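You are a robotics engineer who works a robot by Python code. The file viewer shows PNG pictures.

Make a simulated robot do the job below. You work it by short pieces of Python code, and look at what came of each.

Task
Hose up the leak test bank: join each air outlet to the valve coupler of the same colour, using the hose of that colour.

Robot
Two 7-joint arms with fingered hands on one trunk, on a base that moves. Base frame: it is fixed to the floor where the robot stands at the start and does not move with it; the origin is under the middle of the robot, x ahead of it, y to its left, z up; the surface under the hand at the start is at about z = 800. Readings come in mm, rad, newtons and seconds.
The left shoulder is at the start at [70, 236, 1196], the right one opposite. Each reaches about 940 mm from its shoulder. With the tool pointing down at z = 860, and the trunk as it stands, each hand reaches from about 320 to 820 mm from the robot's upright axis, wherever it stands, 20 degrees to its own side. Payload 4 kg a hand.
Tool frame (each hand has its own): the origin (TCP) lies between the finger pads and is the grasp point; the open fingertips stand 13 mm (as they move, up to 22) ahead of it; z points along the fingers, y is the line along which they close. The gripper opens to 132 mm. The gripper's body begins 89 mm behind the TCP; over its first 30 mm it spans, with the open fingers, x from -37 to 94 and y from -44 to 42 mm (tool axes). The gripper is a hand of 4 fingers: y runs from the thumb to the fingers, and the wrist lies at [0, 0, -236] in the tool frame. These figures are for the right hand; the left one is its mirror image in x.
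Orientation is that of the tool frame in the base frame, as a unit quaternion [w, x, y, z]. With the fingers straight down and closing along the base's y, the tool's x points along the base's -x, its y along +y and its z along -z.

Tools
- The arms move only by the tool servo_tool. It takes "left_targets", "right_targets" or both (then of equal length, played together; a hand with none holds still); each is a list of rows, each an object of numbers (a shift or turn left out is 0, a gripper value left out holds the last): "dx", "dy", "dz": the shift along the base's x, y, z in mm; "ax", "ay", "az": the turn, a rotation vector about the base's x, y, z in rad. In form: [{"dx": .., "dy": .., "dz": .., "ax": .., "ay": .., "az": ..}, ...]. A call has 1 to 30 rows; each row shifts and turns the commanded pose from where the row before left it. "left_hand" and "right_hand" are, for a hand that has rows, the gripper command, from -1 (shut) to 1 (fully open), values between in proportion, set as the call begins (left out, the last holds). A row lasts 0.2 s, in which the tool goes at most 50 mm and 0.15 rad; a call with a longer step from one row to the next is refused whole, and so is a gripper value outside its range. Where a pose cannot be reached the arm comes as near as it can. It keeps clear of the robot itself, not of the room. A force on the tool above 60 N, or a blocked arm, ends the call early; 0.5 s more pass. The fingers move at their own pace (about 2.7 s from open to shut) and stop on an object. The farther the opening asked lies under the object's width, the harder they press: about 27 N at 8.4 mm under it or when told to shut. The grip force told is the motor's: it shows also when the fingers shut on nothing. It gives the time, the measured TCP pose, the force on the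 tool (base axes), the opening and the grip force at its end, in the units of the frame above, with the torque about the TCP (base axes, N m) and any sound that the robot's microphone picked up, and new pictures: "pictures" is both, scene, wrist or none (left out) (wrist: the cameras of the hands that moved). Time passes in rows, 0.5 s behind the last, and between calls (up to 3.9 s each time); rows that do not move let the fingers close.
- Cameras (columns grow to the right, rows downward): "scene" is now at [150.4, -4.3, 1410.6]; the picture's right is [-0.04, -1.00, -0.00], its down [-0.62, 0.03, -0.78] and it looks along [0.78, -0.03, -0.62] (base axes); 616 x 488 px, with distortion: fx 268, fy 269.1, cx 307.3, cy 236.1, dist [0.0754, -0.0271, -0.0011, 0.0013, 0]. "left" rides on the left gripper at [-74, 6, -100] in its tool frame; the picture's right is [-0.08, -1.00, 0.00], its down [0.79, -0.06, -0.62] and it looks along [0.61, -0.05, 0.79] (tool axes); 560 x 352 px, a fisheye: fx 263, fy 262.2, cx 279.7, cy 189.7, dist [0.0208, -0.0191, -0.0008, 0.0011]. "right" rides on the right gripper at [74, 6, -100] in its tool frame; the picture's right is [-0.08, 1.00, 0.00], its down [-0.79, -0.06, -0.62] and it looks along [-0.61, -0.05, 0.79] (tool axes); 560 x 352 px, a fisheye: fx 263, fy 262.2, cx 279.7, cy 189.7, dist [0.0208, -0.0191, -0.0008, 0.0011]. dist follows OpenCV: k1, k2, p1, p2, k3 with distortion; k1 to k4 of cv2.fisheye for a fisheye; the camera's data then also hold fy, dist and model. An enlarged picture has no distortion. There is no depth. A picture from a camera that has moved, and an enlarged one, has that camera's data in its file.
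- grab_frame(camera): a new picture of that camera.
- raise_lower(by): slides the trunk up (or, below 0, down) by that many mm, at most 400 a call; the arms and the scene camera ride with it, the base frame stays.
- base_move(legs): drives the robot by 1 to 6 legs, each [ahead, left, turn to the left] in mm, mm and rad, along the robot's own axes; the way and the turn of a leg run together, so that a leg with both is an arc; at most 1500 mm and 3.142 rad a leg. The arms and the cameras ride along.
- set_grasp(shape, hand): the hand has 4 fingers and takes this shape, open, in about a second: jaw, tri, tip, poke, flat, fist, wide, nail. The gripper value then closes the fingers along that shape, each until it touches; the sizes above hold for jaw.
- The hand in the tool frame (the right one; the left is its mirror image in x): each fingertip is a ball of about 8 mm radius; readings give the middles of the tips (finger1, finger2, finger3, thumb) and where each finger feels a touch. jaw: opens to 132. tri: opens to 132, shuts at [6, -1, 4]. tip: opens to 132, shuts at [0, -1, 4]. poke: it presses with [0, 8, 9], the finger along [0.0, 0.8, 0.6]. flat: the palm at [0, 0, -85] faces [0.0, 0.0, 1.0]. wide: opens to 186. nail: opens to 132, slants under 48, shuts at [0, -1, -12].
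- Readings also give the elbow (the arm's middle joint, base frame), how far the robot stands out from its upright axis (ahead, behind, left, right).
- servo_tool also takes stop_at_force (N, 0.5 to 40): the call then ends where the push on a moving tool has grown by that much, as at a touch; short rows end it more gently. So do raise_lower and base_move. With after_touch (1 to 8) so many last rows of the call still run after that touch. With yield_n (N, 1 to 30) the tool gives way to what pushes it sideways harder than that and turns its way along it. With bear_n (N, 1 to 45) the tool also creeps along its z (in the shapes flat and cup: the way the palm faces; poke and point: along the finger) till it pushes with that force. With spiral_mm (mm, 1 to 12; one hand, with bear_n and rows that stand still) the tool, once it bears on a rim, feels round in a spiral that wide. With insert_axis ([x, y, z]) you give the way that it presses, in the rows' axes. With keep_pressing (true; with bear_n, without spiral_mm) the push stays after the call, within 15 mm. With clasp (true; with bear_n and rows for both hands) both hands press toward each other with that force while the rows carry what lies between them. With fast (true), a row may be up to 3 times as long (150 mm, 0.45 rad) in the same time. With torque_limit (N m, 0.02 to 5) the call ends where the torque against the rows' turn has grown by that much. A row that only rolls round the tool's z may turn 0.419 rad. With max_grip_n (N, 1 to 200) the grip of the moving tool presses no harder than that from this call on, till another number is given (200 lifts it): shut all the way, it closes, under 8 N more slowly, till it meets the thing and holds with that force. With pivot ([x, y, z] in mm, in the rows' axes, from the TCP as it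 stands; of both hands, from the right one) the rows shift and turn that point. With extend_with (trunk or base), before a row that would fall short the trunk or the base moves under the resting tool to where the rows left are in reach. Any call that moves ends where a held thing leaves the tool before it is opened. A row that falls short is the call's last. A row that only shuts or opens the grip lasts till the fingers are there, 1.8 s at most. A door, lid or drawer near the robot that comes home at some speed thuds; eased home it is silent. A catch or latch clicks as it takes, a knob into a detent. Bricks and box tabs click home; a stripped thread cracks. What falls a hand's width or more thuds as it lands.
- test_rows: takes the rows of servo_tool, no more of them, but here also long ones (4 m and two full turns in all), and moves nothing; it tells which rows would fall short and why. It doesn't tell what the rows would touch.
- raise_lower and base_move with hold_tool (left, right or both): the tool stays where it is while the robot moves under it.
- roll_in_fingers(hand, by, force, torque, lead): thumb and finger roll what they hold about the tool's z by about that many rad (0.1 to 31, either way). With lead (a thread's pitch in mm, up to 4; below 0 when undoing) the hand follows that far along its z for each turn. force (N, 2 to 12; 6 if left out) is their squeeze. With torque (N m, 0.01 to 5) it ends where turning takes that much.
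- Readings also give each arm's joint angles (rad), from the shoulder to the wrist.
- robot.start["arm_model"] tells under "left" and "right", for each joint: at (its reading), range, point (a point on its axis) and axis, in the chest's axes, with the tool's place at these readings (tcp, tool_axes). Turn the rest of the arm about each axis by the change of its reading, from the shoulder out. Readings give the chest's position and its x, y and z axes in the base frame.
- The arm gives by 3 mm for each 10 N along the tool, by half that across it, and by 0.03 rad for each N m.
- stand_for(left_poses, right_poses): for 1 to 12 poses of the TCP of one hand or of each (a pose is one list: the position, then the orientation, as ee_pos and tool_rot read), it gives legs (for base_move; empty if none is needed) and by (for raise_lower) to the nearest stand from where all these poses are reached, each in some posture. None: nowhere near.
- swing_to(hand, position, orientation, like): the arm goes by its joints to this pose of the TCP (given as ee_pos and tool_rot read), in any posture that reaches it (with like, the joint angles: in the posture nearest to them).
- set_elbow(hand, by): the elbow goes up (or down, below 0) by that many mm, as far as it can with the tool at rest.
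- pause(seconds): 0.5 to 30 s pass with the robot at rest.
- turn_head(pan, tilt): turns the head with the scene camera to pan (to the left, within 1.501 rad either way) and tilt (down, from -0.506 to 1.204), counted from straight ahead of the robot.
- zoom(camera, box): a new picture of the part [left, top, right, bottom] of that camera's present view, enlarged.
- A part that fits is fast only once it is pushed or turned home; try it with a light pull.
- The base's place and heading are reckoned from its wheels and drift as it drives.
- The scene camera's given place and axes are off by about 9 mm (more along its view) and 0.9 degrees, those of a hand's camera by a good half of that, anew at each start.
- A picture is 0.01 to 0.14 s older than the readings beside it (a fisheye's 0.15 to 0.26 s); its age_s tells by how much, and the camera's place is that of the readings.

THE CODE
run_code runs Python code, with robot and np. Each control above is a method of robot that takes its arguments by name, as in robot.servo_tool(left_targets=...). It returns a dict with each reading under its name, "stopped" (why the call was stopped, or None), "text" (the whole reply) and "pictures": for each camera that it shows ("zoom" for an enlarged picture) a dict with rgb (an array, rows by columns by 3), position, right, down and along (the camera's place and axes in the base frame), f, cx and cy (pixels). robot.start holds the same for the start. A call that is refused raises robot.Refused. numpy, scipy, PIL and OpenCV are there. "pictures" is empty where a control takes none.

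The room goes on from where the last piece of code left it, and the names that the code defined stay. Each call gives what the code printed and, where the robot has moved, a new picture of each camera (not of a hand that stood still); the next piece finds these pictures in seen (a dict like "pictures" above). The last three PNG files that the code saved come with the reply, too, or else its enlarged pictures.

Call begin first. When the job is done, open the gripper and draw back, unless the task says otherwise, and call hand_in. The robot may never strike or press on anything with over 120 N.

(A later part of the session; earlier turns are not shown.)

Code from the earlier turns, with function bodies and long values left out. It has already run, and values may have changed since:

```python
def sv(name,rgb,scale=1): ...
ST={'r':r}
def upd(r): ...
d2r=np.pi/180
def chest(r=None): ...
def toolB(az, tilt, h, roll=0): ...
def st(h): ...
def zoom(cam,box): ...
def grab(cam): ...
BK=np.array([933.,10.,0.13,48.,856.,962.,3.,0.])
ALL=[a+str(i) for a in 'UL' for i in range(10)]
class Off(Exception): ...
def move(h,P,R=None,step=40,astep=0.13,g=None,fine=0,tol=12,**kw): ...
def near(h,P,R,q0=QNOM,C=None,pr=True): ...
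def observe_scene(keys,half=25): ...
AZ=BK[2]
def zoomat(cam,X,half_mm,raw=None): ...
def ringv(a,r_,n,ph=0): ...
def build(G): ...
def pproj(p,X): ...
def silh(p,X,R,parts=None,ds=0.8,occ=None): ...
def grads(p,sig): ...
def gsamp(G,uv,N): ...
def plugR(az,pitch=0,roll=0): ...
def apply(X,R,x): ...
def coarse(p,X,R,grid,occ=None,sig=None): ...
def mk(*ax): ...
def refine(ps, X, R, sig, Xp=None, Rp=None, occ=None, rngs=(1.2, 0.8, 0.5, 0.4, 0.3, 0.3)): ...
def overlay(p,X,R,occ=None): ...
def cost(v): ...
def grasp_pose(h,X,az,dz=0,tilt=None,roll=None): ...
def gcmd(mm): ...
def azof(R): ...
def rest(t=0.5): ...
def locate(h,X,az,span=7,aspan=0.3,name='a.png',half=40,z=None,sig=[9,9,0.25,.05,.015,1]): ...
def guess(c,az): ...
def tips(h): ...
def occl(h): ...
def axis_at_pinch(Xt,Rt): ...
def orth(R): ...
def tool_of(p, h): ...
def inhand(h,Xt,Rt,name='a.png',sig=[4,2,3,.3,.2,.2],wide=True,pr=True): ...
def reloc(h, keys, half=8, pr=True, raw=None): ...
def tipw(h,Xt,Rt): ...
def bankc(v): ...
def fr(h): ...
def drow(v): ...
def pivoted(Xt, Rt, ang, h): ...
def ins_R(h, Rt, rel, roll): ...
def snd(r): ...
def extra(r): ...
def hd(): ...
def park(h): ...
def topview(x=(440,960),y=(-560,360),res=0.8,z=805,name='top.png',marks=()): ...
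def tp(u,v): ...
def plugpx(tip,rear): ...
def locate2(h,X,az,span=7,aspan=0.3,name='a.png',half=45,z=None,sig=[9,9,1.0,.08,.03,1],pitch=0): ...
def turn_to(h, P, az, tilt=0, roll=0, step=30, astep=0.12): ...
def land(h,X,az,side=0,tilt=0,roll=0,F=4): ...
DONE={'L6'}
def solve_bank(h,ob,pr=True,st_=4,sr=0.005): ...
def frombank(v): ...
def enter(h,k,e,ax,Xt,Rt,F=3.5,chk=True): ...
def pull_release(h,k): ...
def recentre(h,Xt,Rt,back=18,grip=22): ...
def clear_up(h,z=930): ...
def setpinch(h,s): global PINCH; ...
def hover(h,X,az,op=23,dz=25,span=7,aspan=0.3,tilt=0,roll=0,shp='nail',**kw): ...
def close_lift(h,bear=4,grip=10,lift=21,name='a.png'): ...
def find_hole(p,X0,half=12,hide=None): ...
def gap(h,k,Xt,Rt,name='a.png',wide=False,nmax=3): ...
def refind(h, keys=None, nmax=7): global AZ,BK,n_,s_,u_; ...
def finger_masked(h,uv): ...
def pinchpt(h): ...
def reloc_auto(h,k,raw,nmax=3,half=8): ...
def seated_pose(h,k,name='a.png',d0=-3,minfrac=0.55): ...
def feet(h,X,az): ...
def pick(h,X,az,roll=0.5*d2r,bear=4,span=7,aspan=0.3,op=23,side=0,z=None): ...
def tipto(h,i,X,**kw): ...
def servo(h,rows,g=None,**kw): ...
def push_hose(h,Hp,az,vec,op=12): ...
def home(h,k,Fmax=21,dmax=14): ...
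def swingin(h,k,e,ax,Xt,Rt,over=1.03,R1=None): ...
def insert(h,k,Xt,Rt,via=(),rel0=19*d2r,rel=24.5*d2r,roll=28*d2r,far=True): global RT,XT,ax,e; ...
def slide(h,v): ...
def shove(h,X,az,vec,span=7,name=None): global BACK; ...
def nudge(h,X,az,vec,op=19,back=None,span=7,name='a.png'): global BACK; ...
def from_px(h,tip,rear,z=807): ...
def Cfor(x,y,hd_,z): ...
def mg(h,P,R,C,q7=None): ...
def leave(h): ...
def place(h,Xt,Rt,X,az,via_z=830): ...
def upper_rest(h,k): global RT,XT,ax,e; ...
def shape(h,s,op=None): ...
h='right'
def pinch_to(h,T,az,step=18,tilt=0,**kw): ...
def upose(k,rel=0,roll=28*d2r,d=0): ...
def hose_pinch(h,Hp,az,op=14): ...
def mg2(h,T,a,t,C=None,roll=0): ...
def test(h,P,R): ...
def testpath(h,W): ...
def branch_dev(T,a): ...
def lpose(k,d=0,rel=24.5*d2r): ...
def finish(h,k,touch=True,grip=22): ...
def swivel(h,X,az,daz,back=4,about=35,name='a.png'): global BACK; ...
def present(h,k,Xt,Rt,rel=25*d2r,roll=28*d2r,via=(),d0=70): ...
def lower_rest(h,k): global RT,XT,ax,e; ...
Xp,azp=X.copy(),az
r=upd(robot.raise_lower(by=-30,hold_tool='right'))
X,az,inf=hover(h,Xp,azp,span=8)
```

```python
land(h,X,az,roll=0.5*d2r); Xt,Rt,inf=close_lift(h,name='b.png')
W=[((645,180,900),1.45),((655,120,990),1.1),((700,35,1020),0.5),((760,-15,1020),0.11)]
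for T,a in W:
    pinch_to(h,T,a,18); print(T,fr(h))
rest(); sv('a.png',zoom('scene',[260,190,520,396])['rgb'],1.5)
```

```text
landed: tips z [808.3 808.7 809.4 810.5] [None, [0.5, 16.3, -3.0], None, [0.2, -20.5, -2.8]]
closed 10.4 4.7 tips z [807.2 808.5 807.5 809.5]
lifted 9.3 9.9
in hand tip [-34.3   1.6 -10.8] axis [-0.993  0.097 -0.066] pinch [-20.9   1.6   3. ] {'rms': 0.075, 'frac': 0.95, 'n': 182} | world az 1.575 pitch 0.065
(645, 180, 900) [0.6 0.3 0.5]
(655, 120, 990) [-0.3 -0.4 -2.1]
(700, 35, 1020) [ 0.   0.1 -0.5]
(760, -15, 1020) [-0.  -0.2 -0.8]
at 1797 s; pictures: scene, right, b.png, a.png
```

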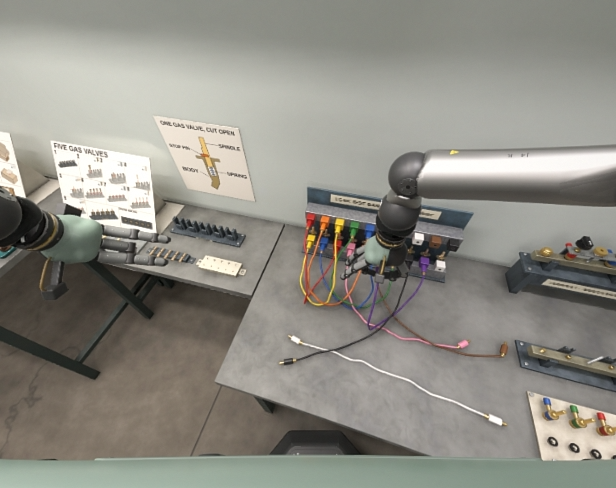

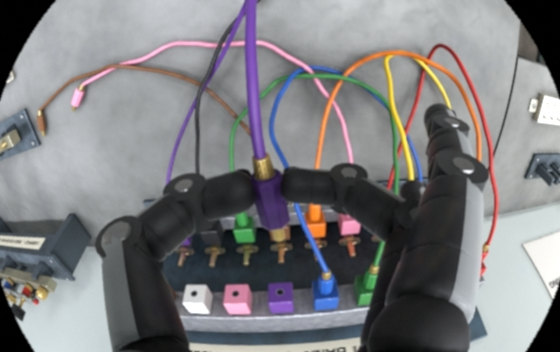

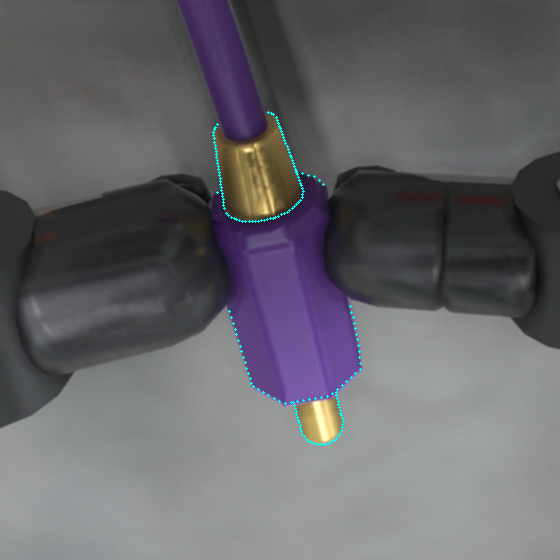

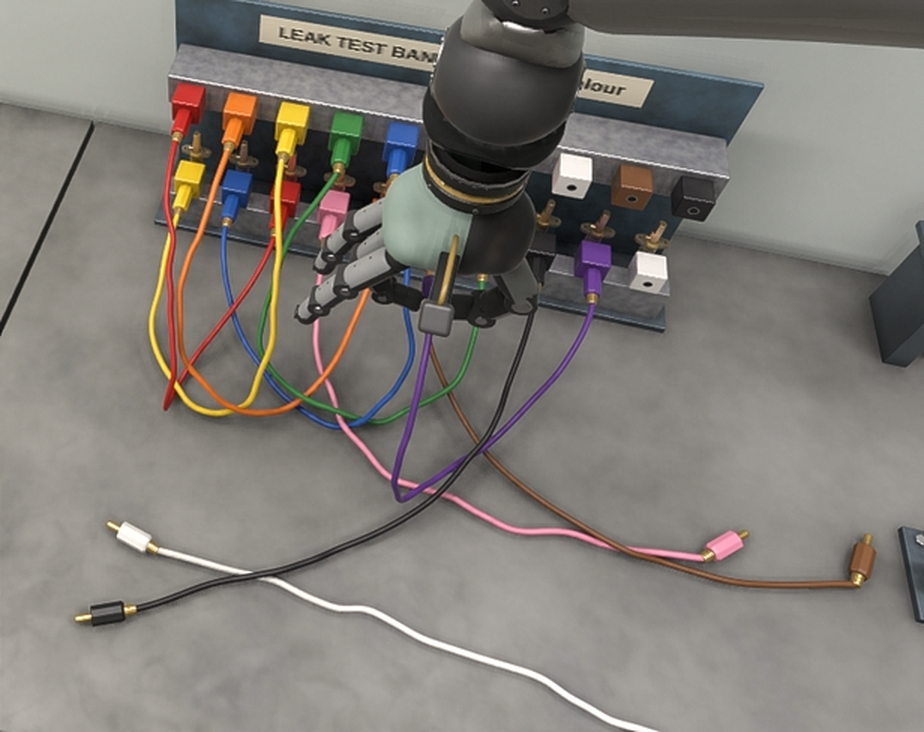

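```python
k='U5'
e,ax,XT,RT,inf=present(h,k,Xt,Rt,rel=0,roll=28*d2r); st(h); print(ST['r'].get(h+'_touch'))
```

```text
in hand tip [-33.8   1.2 -13. ] axis [-0.991  0.077 -0.112] pinch [-20.4   1.3   2.4] {'rms': 0.082, 'frac': 0.93, 'n': 187} | world az 0.050 pitch 0.091
F [ 0.4  0.6 -0.2]
tip-hole [-8.2  0.1  0.4] axis [ 0.99 -0.06  0.11] pinch [-20.4   1.4   2.3] fit 0.91 holes U5 U6 [ 0.  -0.6  0.6]
right [896.2, -2.5, 959.2] F [0.3, 0.6, -0.2] T [-0.01, -0.01, -0.02] open 9.3 grip 9.8 q [1.415, 0.733, -1.85, 1.295, -0.785, 0.297, 0.984] el [713.8, -333.9, 1356.7]
[None, [0.5, 6.6, -12.0], None, [0.2, -7.8, -13.1]]
at 1802 s; pictures: scene, right, a.png
```

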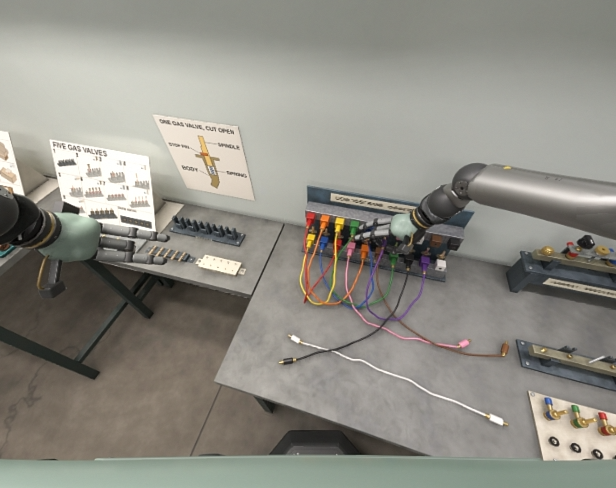

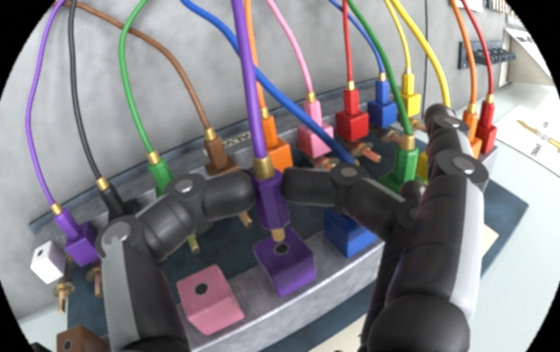

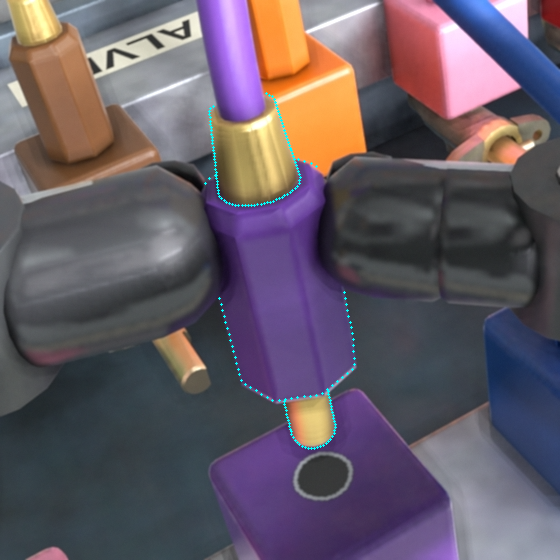

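```python
ok=upper_rest(h,k); print(ok,DONE)
```

```text
advanced [14.  -1.2  2.1] F [-1.2 -0.3 -0.6] stopped
tip-hole [ 5.1 -1.2  0. ] axis [ 0.99 -0.06  0.1 ] pinch [-19.9   1.3   1.9] fit 0.94 holes  [0. 0. 0.]
shoulder-face [-5.1 -1.3 -0.3] axis [ 1.   -0.01  0.05] fit 0.85 pinch [-20.   -0.5   2.3]
['heard: snap']
push 0.2:3 0.6:3 2.3:5 2.7:7 2.5:8 2.7:10 2.9:11 4.7:13 5.7:15 9.0:11* 9.1:13 9.3:15 open 7.7 SNAP
pull -0.4:-8.5 -0.6:-4.6 -0.6:-4.2 -0.8:-1.9 -2.6:0.4 -2.8:3.3
True {'U5', 'L2', 'U3', 'L0', 'L6', 'U1', 'U2', 'U0', 'L5', 'L3', 'L1', 'L7', 'U4', 'L8', 'L4'}
at 1830 s; pictures: scene, right, a.png
```

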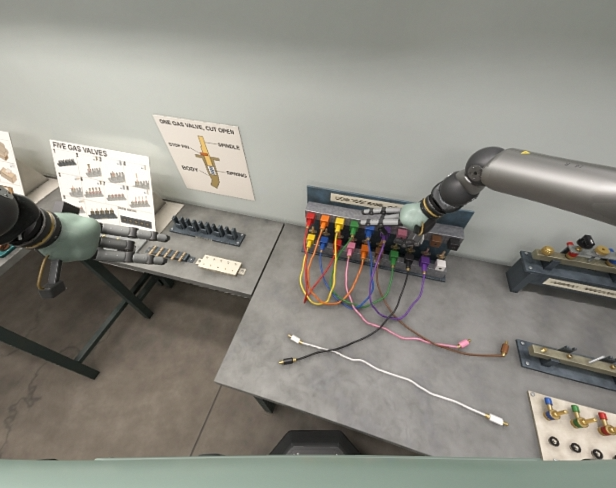

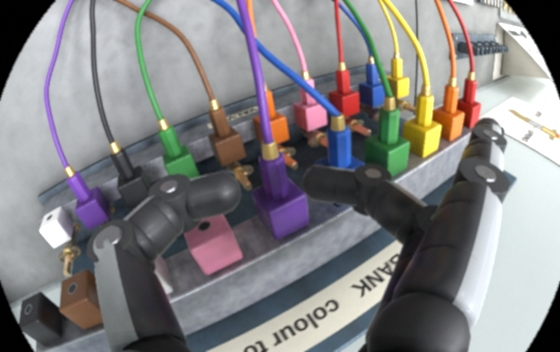

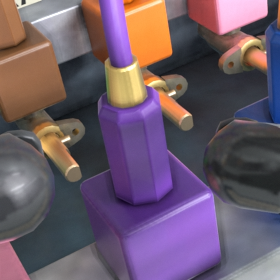

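```python
leave(h); move(h,[790,-200,1040],toolB(0,10*d2r,h),step=35); move(h,[770,-310,920],toolB(-0.6,0,h),step=30); rest()
p=grab(h); sv('a.png',p['rgb'],2); st(h)
im=topview()
```

```text
right [766.7, -305.4, 922.9] F [-0.2, -0.1, 0.2] T [0.01, 0.0, -0.03] open 26.7 grip 0.1 q [1.56, 1.271, -2.135, 1.843, -1.018, -0.155, 1.517] el [621.3, -495.8, 1390.1]
at 1837 s; pictures: scene, right, a.png, top.png
```

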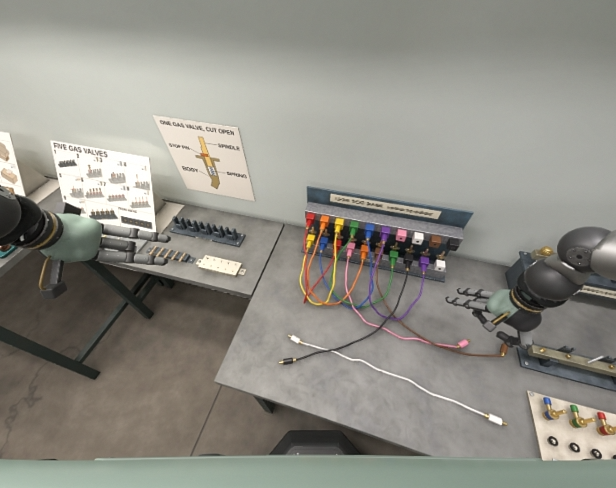

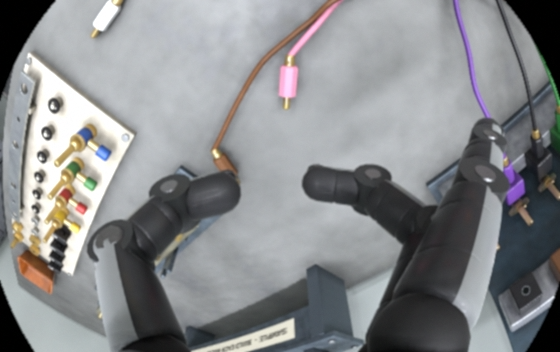

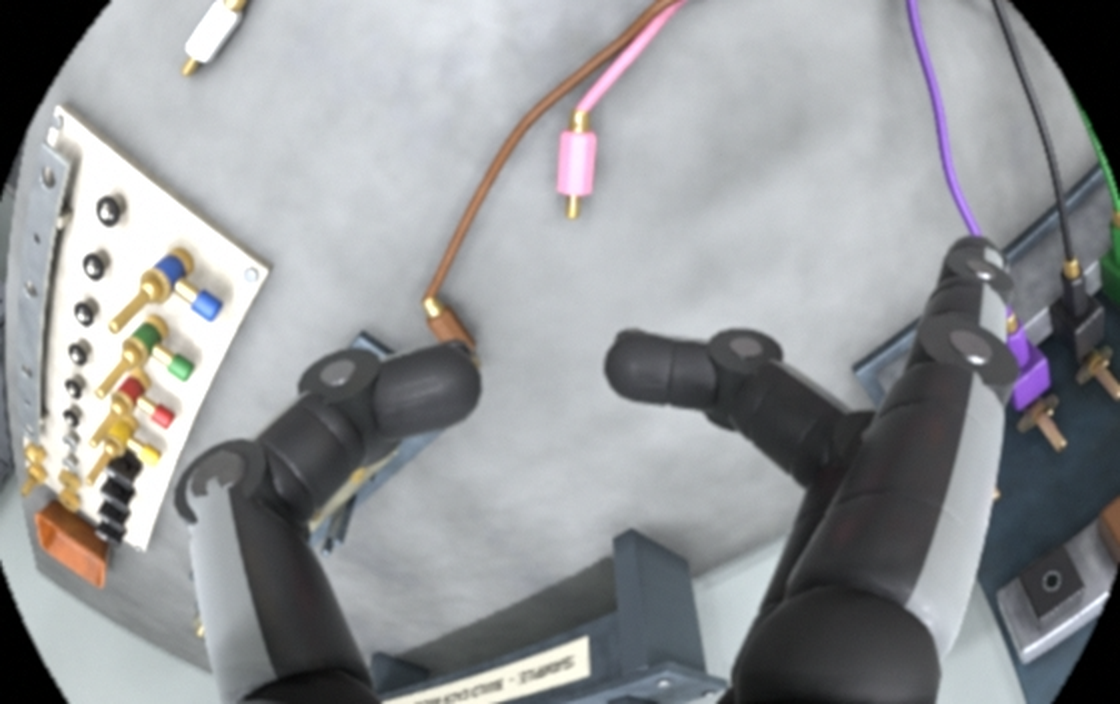

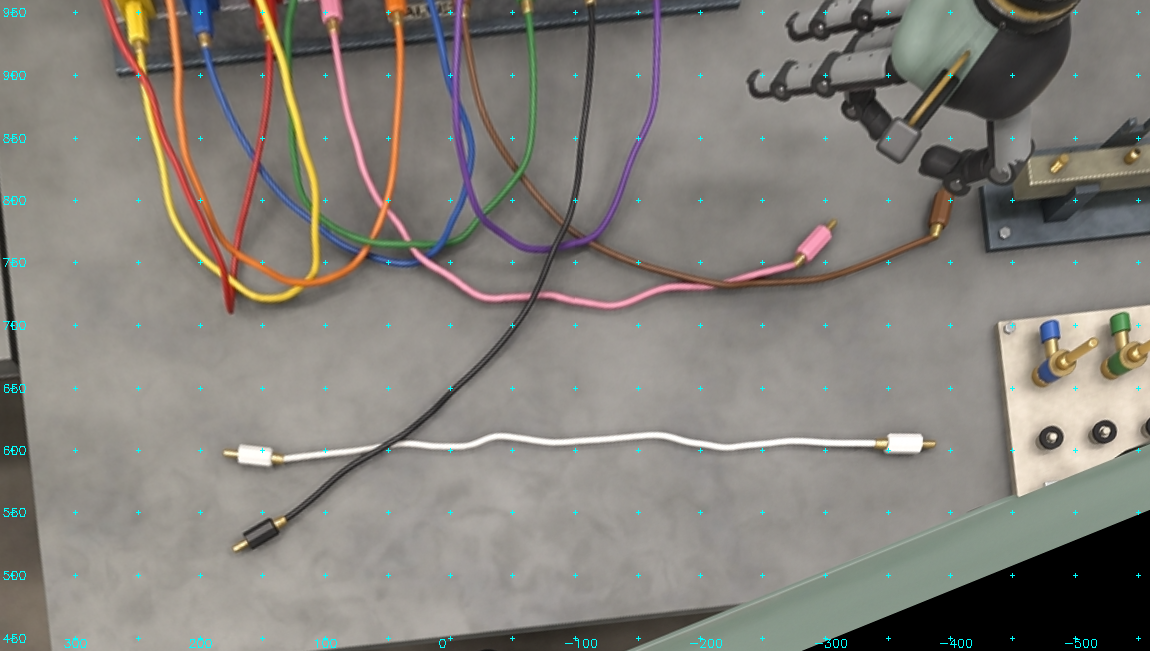

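```python
X,az=from_px(h,(286,109),(290,56)); print(X,az)
X,az,inf=hover(h,X,az,span=6,op=21); print(feet(h,X,az))
p=grab(h); sv('b.png',p['rgb'],2)
```

```text
[ 775.108 -297.042  807.   ] -0.7438919706576038
plug [ 775.7 -296.6  807.1] az -0.741 pitch 0.033 {'rms': 0.064, 'frac': 0.96, 'n': 226} moved [ 0.6  0.5 -0.3]
[array([ 848., -224.]), array([ 814., -193.])]
at 1841 s; pictures: scene, right, a.png, b.png
```

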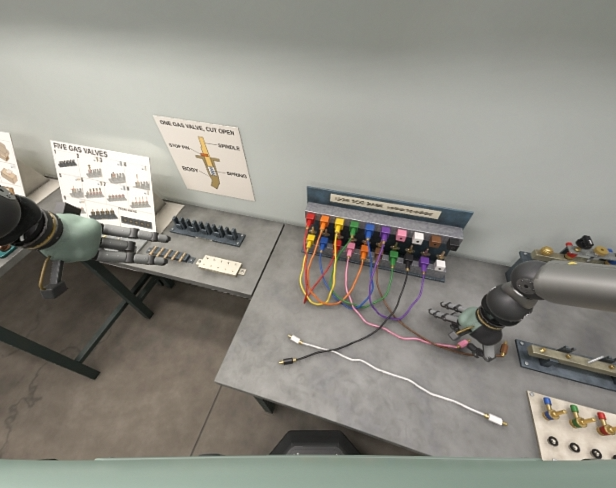

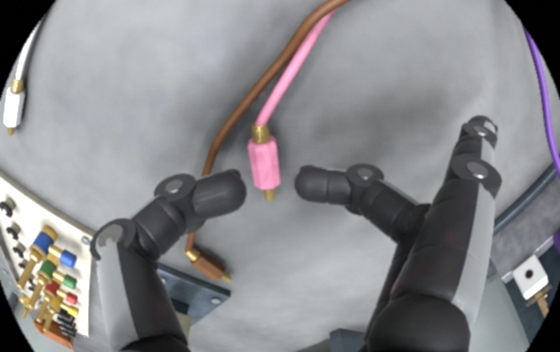

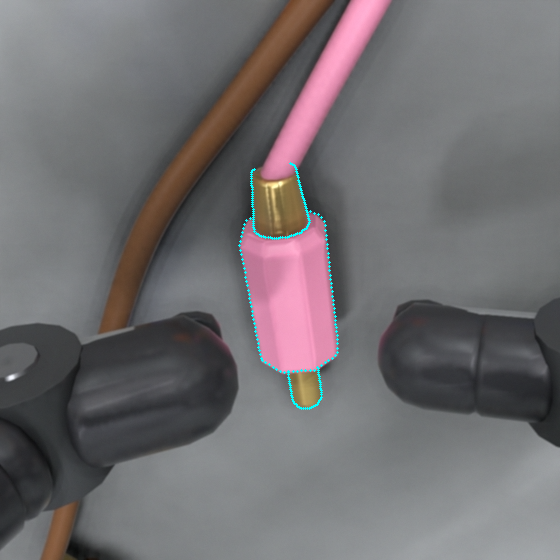

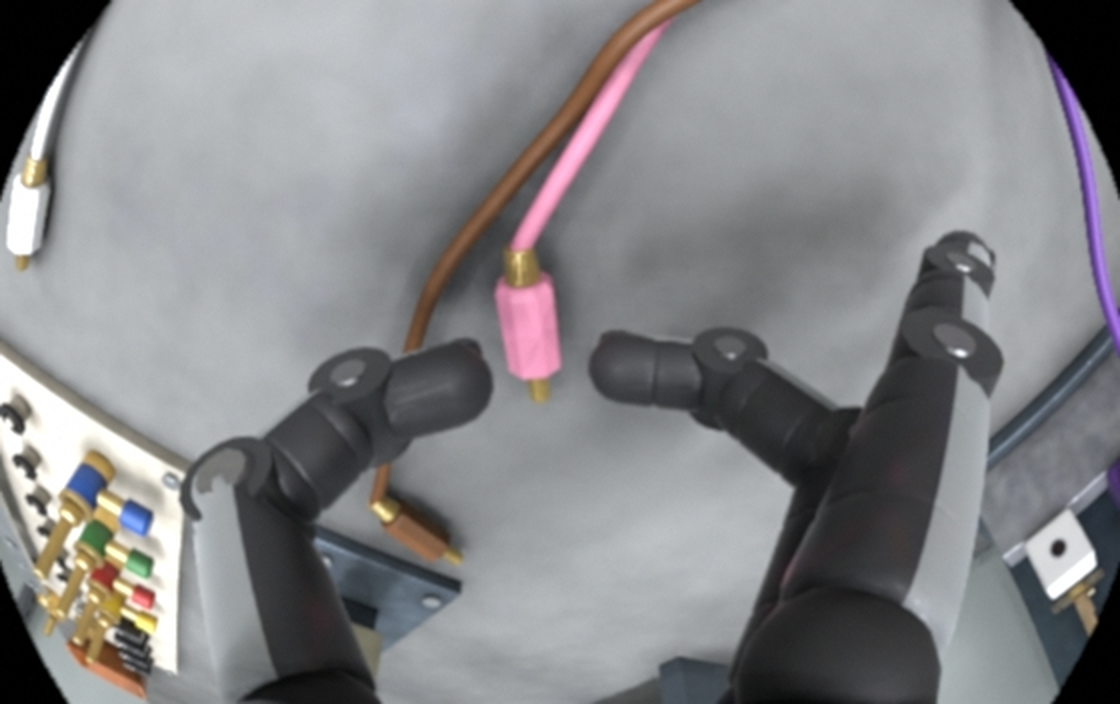

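```python
v=30*np.array([-np.sin(az),np.cos(az)])
X,az=nudge(h,X,az,v,op=19,back=12,span=4); print(X,az,feet(h,X,az))
sv('b.png',grab(h)['rgb'],2)
```

```text
plug [ 775.9 -296.8  806.8] az -0.743 pitch 0.033 {'rms': 0.07, 'frac': 0.94, 'n': 228} moved [ 0.2 -0.2 -0.6]
landed: tips z [825.8 809.2 824.1 810.3] None
plug [ 796.5 -267.5  809.9] az -0.296 pitch 0.027 {'rms': 0.066, 'frac': 0.95, 'n': 237} moved [0.4 7.2 2.5]
[ 796.52  -267.532  809.867] -0.2961148360241168 [array([ 830., -171.]), array([ 786., -158.])]
at 1856 s; pictures: scene, right, a.png, b.png
```

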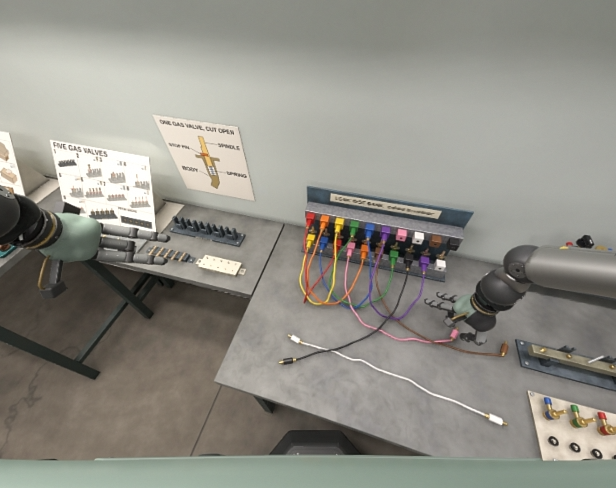

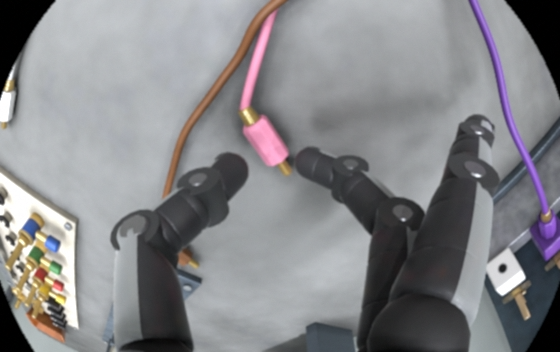

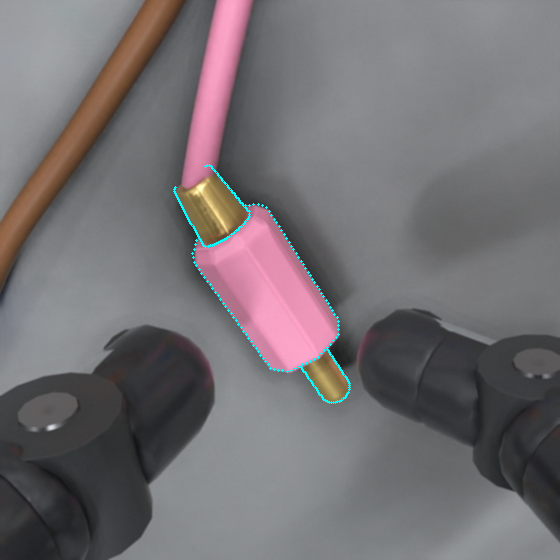

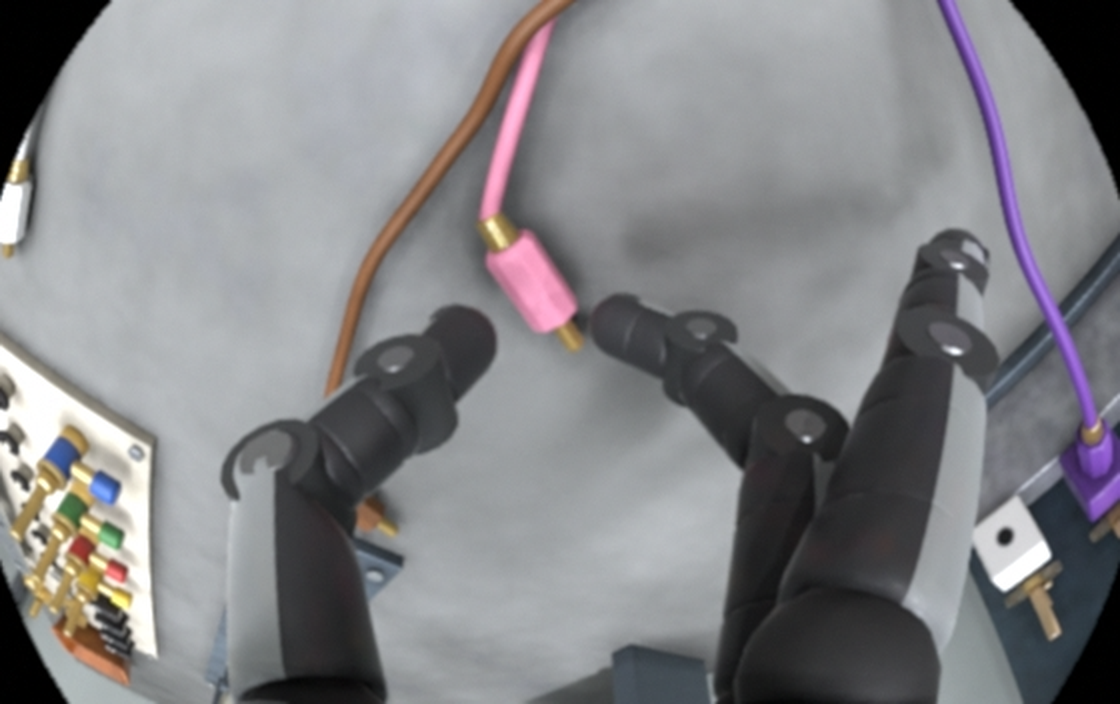

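```python
Xt,Rt,az=pick(h,X,az,span=5); print(fr(h))
```

```text
plug [ 796.8 -268.3  806.4] az -0.303 pitch 0.034 {'rms': 0.065, 'frac': 0.95, 'n': 223} moved [ 0.3 -0.8 -1. ]
landed: tips z [811.3 809.8 810.2 811.4] None
closed 10.6 5.2 tips z [806.6 807.4 806.3 808.9]
lifted 9.4 10.1
in hand tip [-32.4  -1.2 -10.8] axis [-0.999  0.002 -0.052] pinch [-19.    1.3   2.4] {'rms': 0.086, 'frac': 0.88, 'n': 175} | world az -0.303 pitch 0.050
[0.3 0.6 0.5]
at 1873 s; pictures: scene, right, b.png
```

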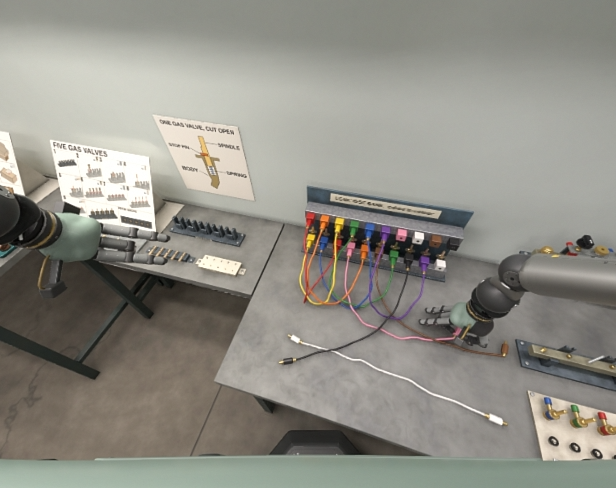

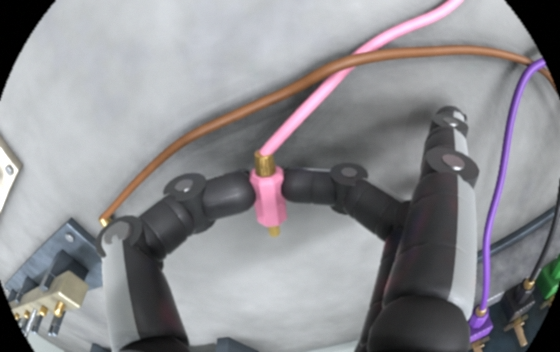

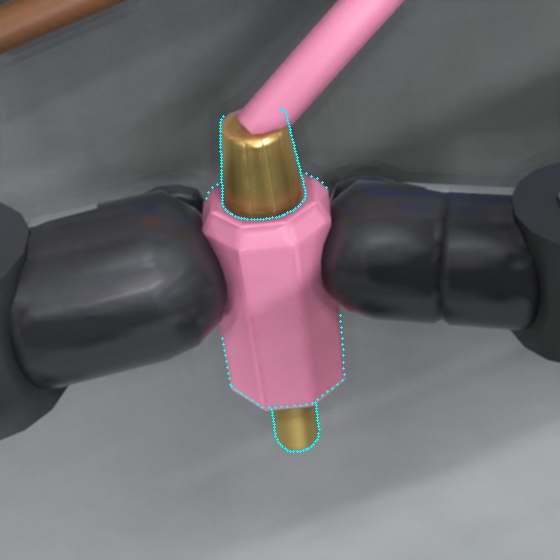

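```python
W=[((765,-255,890),-0.3),((725,-205,970),-0.2),((705,-120,1015),0.0)]
for T,a in W:
    pinch_to(h,T,a,14); print(T,fr(h),np.round(ST['r'][h+'_joint angles'],2))
rest(); sv('a.png',zoom('scene',[270,200,530,406])['rgb'],1.5)
```

```text
(765, -255, 890) [ 0.1 -0.3 -0.6] [ 1.38  1.13 -2.04  1.78 -0.95 -0.2   1.29]
(725, -205, 970) [-0.3 -1.2 -1. ] [ 1.51  1.12 -1.98  2.04 -1.16 -0.23  1.47]
(705, -120, 1015) [ 0.7 -0.1 -0.7] [ 1.61  0.9  -1.93  2.12 -1.28 -0.15  1.58]
at 1880 s; pictures: scene, right, a.png
```

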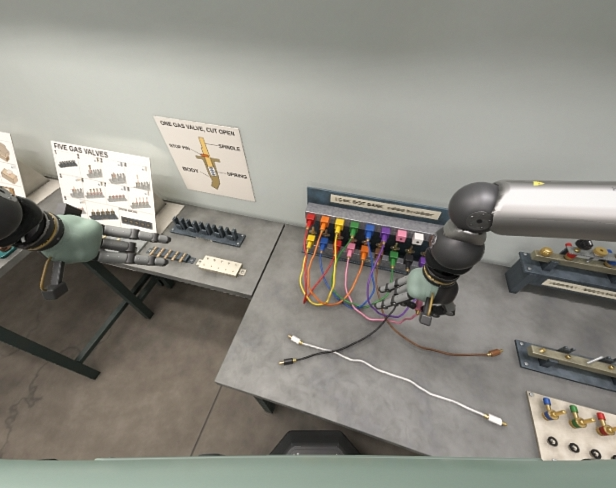

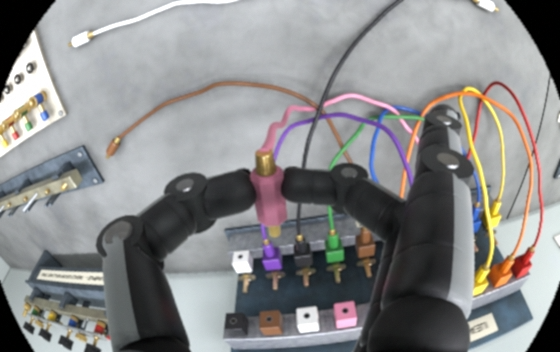

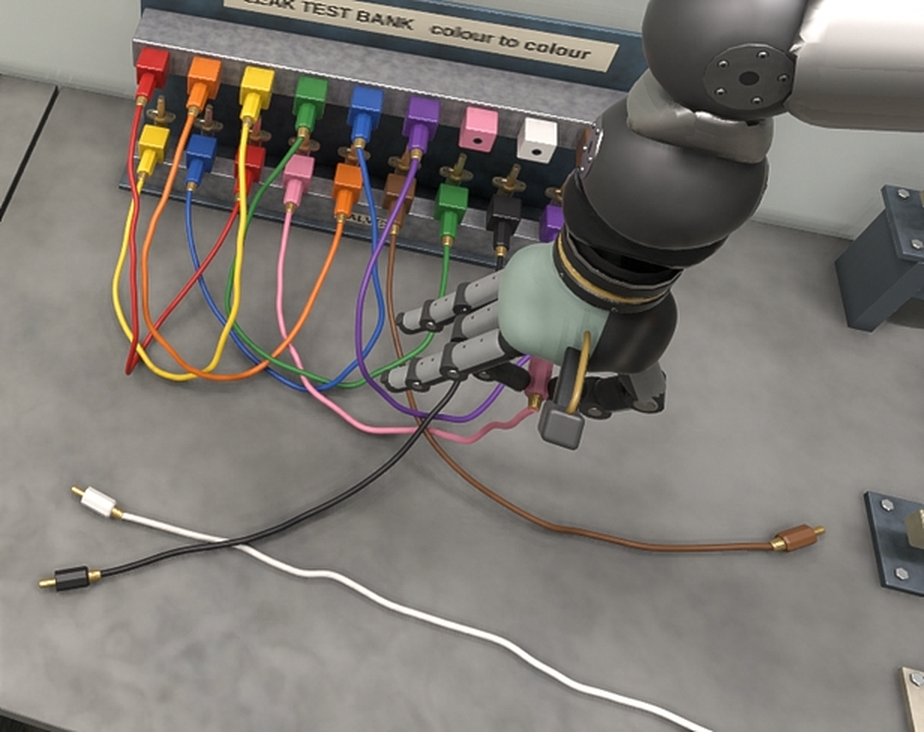

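```python
k='U6'
pinch_to(h,(770,-75,1015),0.1,14); print(fr(h))
e,ax,XT,RT,inf=present(h,k,Xt,Rt,rel=0,roll=28*d2r); st(h); print(ST['r'].get(h+'_touch'))
```

```text
[-0.4 -0.6 -0.5]
in hand tip [-31.9  -0.8 -11.3] axis [-0.998  0.005 -0.061] pinch [-18.5   1.1   2.1] {'rms': 0.106, 'frac': 0.82, 'n': 178} | world az 0.091 pitch 0.052
F [ 0.2  0.2 -0.2]
tip-hole [-6.2  0.1  0.4] axis [ 1.   -0.03  0.05] pinch [-18.2   1.    1.8] fit 0.91 holes U6 L9 [ 0.7  1.  -0.3]
right [904.8, -50.1, 960.2] F [0.2, 0.2, -0.2] T [-0.03, 0.0, -0.01] open 8.8 grip 10.3 q [1.428, 0.806, -1.874, 1.279, -0.801, 0.365, 0.843] el [708.6, -362.1, 1357.1]
[None, [0.1, 6.2, -10.7], None, [0.0, -8.0, -12.2]]
at 1888 s; pictures: scene, right, a.png
```

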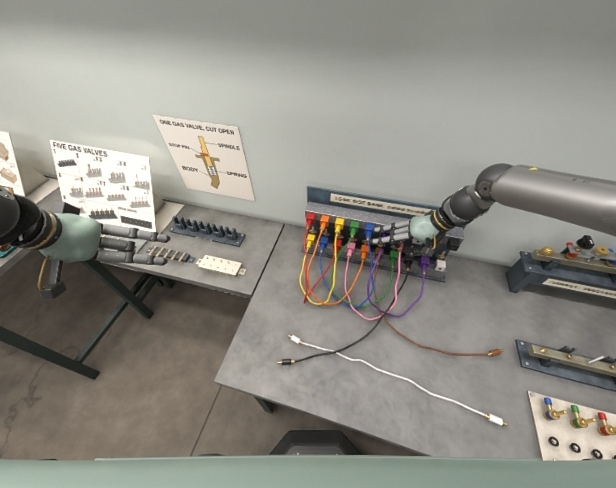

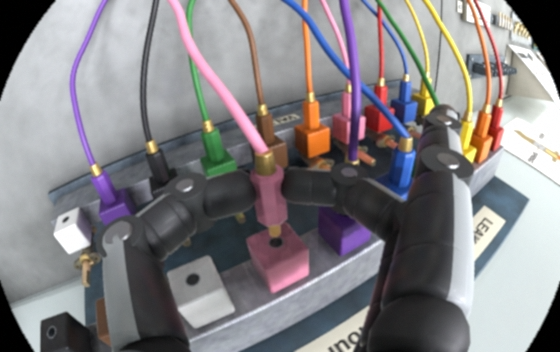

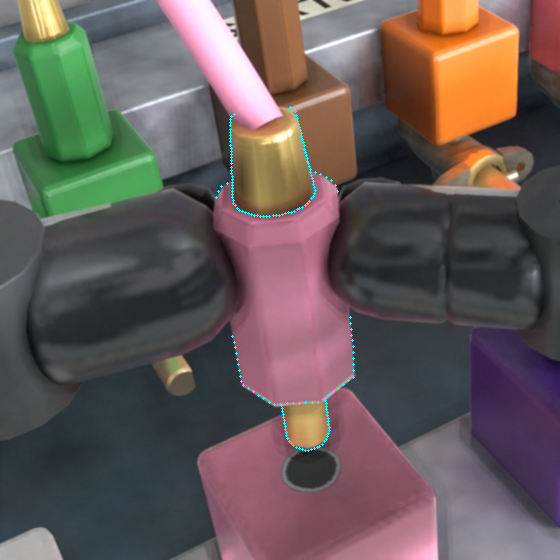

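```python
ok=upper_rest(h,k); print(ok,DONE)
```

```text
advanced [10.6 -1.4 -0.9] F [-1.2  0.3 -0.1] stopped
tip-hole [ 5.6 -0.3  0.3] axis [ 0.99 -0.04  0.11] pinch [-18.4   0.9   2. ] fit 0.85 holes L9 [-0.4  0.5 -0.5]
shoulder-face [-7.6  0.  -0.2] axis [ 1.   -0.01  0.04] fit 0.74 pinch [-18.5   0.3   2.2]
['heard: snap']
push 0.6:3 -0.6:5 4.0:2 4.1:6 3.2:8 4.7:9 5.2:11 6.9:12 6.9:13 10.5:12* 10.7:14 open 7.8 SNAP
pull -0.6:-4.7 -0.7:-2.8 -0.7:-2.1 -0.7:0.5 -0.9:3.1
True {'U5', 'L2', 'U3', 'L0', 'L6', 'U1', 'U2', 'U0', 'L5', 'L3', 'L1', 'L7', 'U6', 'U4', 'L8', 'L4'}
at 1917 s; pictures: scene, right, a.png
```

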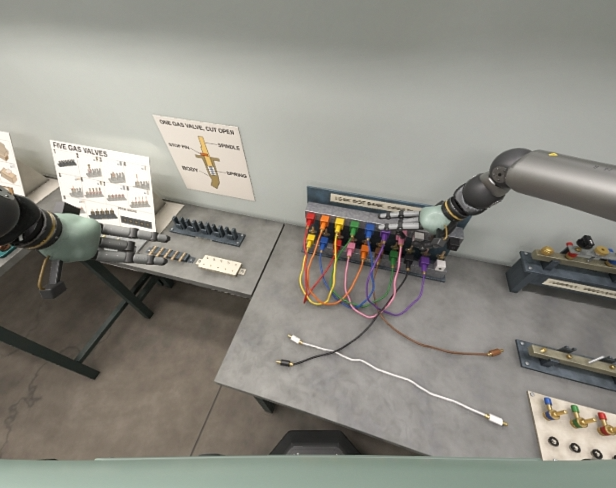

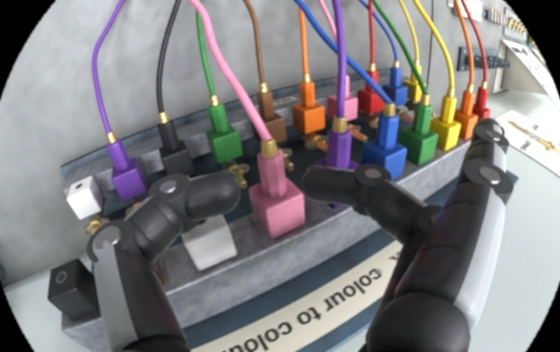

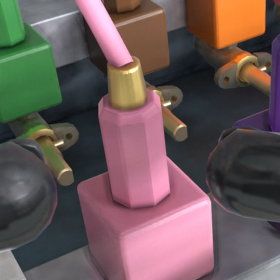

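```python
leave(h); move(h,[810,-250,1030],toolB(0,15*d2r,h),step=35); move(h,[830,-360,1000],toolB(-0.2,10*d2r,h),step=35); rest(); st(h)
im=topview(); sv('a.png',zoom('scene',[270,200,530,406])['rgb'],1.5)
```

```text
right [831.3, -362.7, 999.7] F [-0.7, -0.1, 0.3] T [-0.01, 0.0, -0.02] open 27.3 grip 0.0 q [1.709, 1.447, -2.042, 1.848, -1.138, -0.223, 0.951] el [577.9, -532.1, 1404.5]
at 1923 s; pictures: scene, right, top.png, a.png
```

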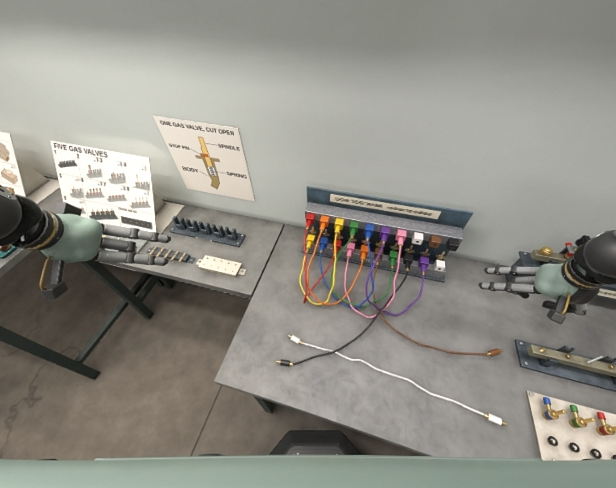

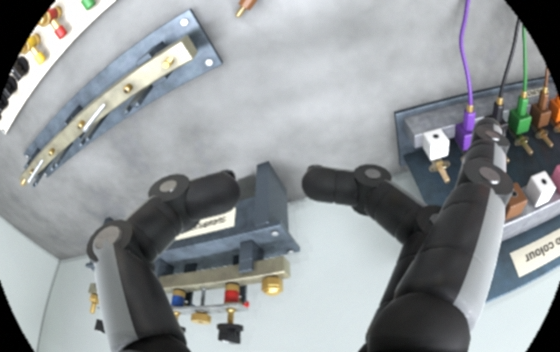

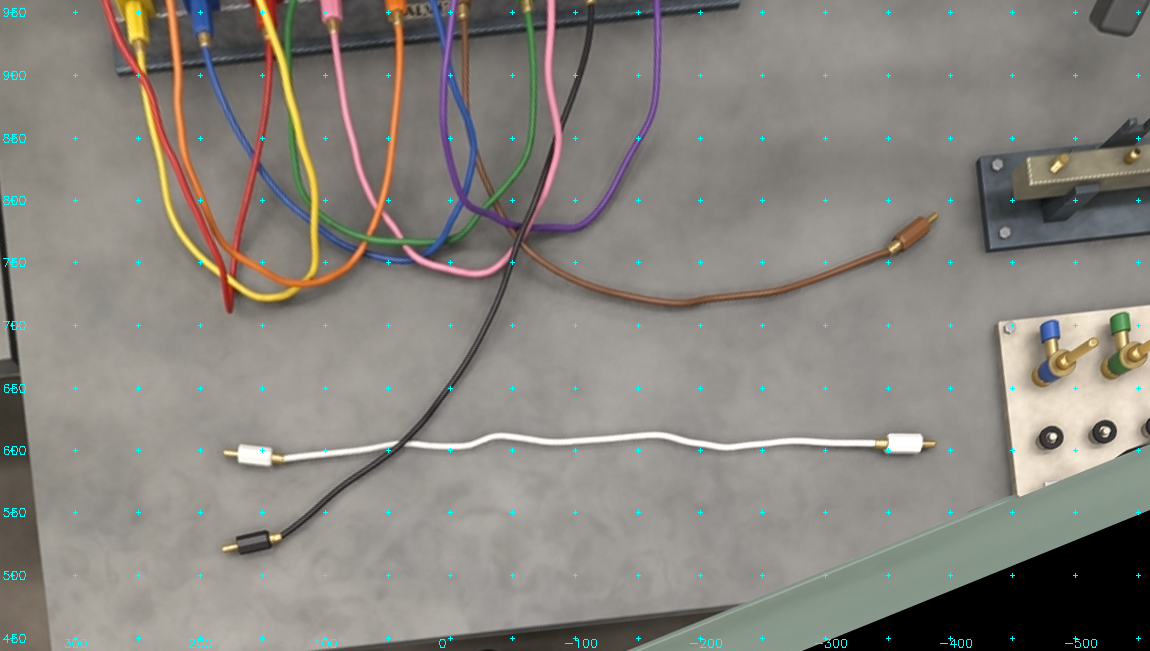

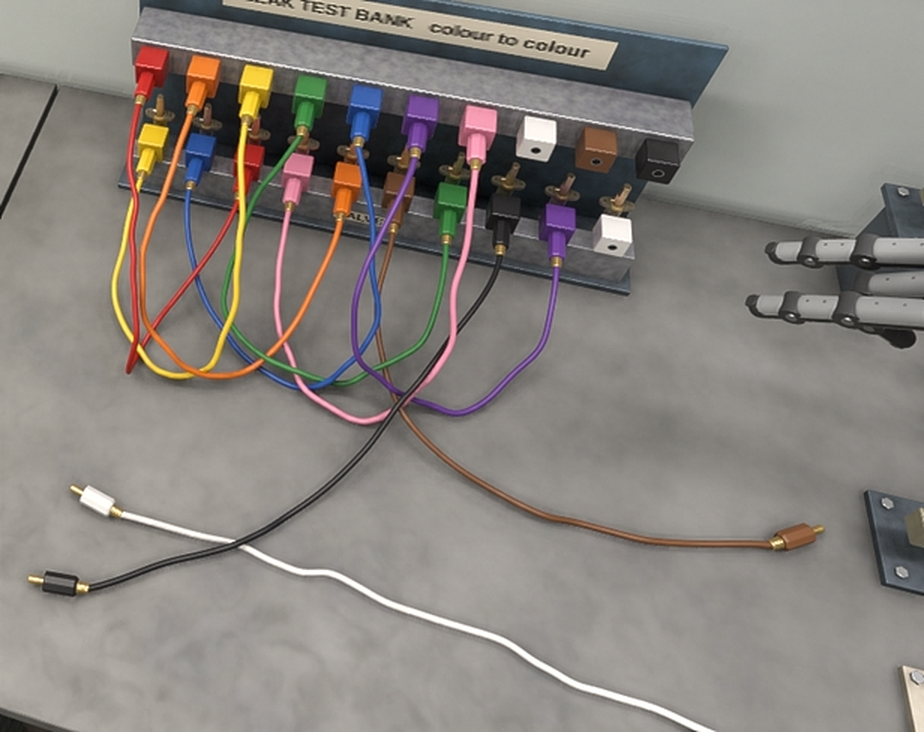

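```python
X,az=plugpx((936,444),(875,444)); print(X,az,feet(h,X,az),mg(h,*grasp_pose(h,X,az,0,0,0),chest()))
move(h,[740,-330,920],toolB(-0.8,0,h),step=35); st(h)
X,az,inf=hover(h,X,az,span=8); print(feet(h,X,az)); st(h)
```

```text
[ 604.8 -375.3  807.4] -1.5707963267948966 [array([ 707., -379.]), array([ 707., -333.])] 0.5866970769899622
right [742.6, -331.6, 920.8] F [-1.1, -0.2, -0.3] T [0.04, 0.01, 0.04] open 27.3 grip 0.1 q [1.496, 1.386, -2.077, 1.904, -1.018, -0.192, 1.656] el [593.2, -521.4, 1386.2]
plug [ 607.9 -371.2  808.2] az -1.582 pitch 0.028 {'rms': 0.078, 'frac': 0.93, 'n': 224} moved [3.1 4.1 0.8]
[array([ 710., -376.]), array([ 710., -330.])]
right [602.9, -353.8, 822.3] F [-0.5, -0.4, -0.9] T [0.01, 0.02, 0.0] open 23.0 grip 0.1 q [1.129, 1.422, -2.208, 2.009, -0.555, -0.443, 2.318] el [568.0, -534.0, 1358.0]
at 1929 s; pictures: scene, right, a.png
```

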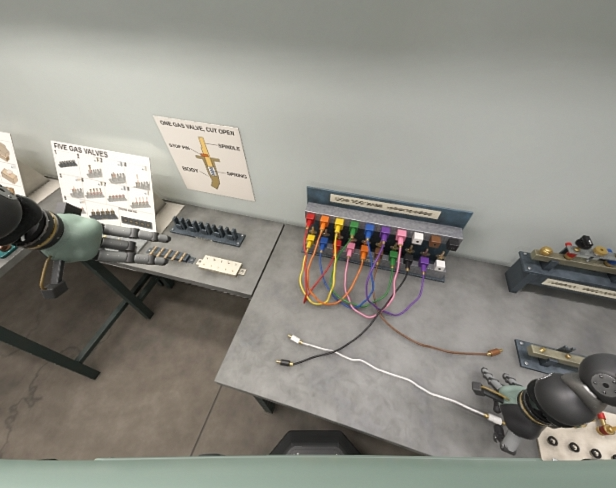

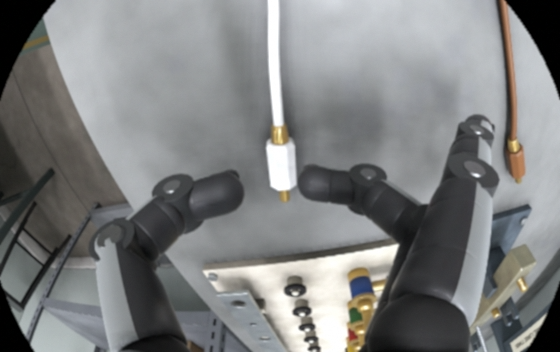

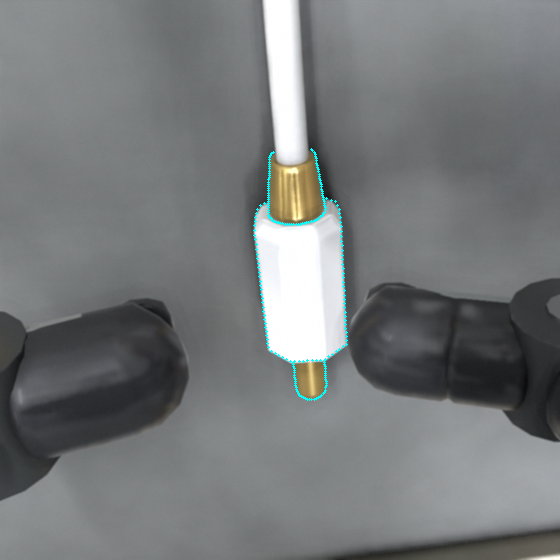

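```python
land(h,X,az,roll=0.5*d2r); Xt,Rt,inf=close_lift(h,name='b.png')
k='L9'
for T,a in [((625,-345,885),-1.4),((730,-320,900),-0.8)]:
    pinch_to(h,T,a,18); print(T,fr(h),np.round(ST['r'][h+'_joint angles'],2))
move(h,np.array([825,-262,885.]),toolB(-0.1,8*d2r,h,16*d2r),step=18)
e,ax,XT,RT,inf=present(h,k,Xt,Rt,rel=19*d2r,roll=28*d2r,d0=50); st(h); print(ST['r'].get(h+'_touch'))
```

```text
landed: tips z [812.  808.7 811.1 810. ] [None, [-2.7, 16.1, -2.6], None, [0.7, -20.6, -3.3]]
closed 10.7 4.5 tips z [805.6 807.6 806.8 809.2]
lifted 9.3 10.2
in hand tip [-34.8  -1.3 -11.4] axis [-0.998  0.    -0.07 ] pinch [-21.4   1.4   2.6] {'rms': 0.097, 'frac': 0.88, 'n': 181} | world az -1.584 pitch 0.067
(625, -345, 885) [ 0.2 -0.4 -0.3] [ 1.18  1.52 -2.03  2.12 -0.81 -0.41  2.22]
(730, -320, 900) [1.  0.3 0.2] [ 1.28  1.34 -1.93  1.87 -0.96 -0.25  1.66]
in hand tip [-34.9  -1.3 -11.5] axis [-0.996  0.002 -0.088] pinch [-21.5   1.4   3. ] {'rms': 0.086, 'frac': 0.9, 'n': 175} | world az -0.093 pitch 0.359
F [-0.4  0.4  0.7]
tip-hole [-6.9  0.2 -1.3] axis [ 0.92 -0.19  0.35] pinch [-21.2   1.3   2.4] fit 0.89 holes L9 [-0.2  0.3 -0.4]
right [922.2, -190.1, 842.2] F [-0.4, 0.4, 0.7] T [-0.02, 0.03, 0.04] open 9.3 grip 9.9 q [1.147, 1.025, -1.976, 1.297, -0.222, 0.175, 0.71] el [657.8, -435.1, 1308.4]
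[None, [1.0, 6.5, -10.6], None, [0.2, -8.1, -14.1]]
at 1948 s; pictures: scene, right, b.png, a.png
```

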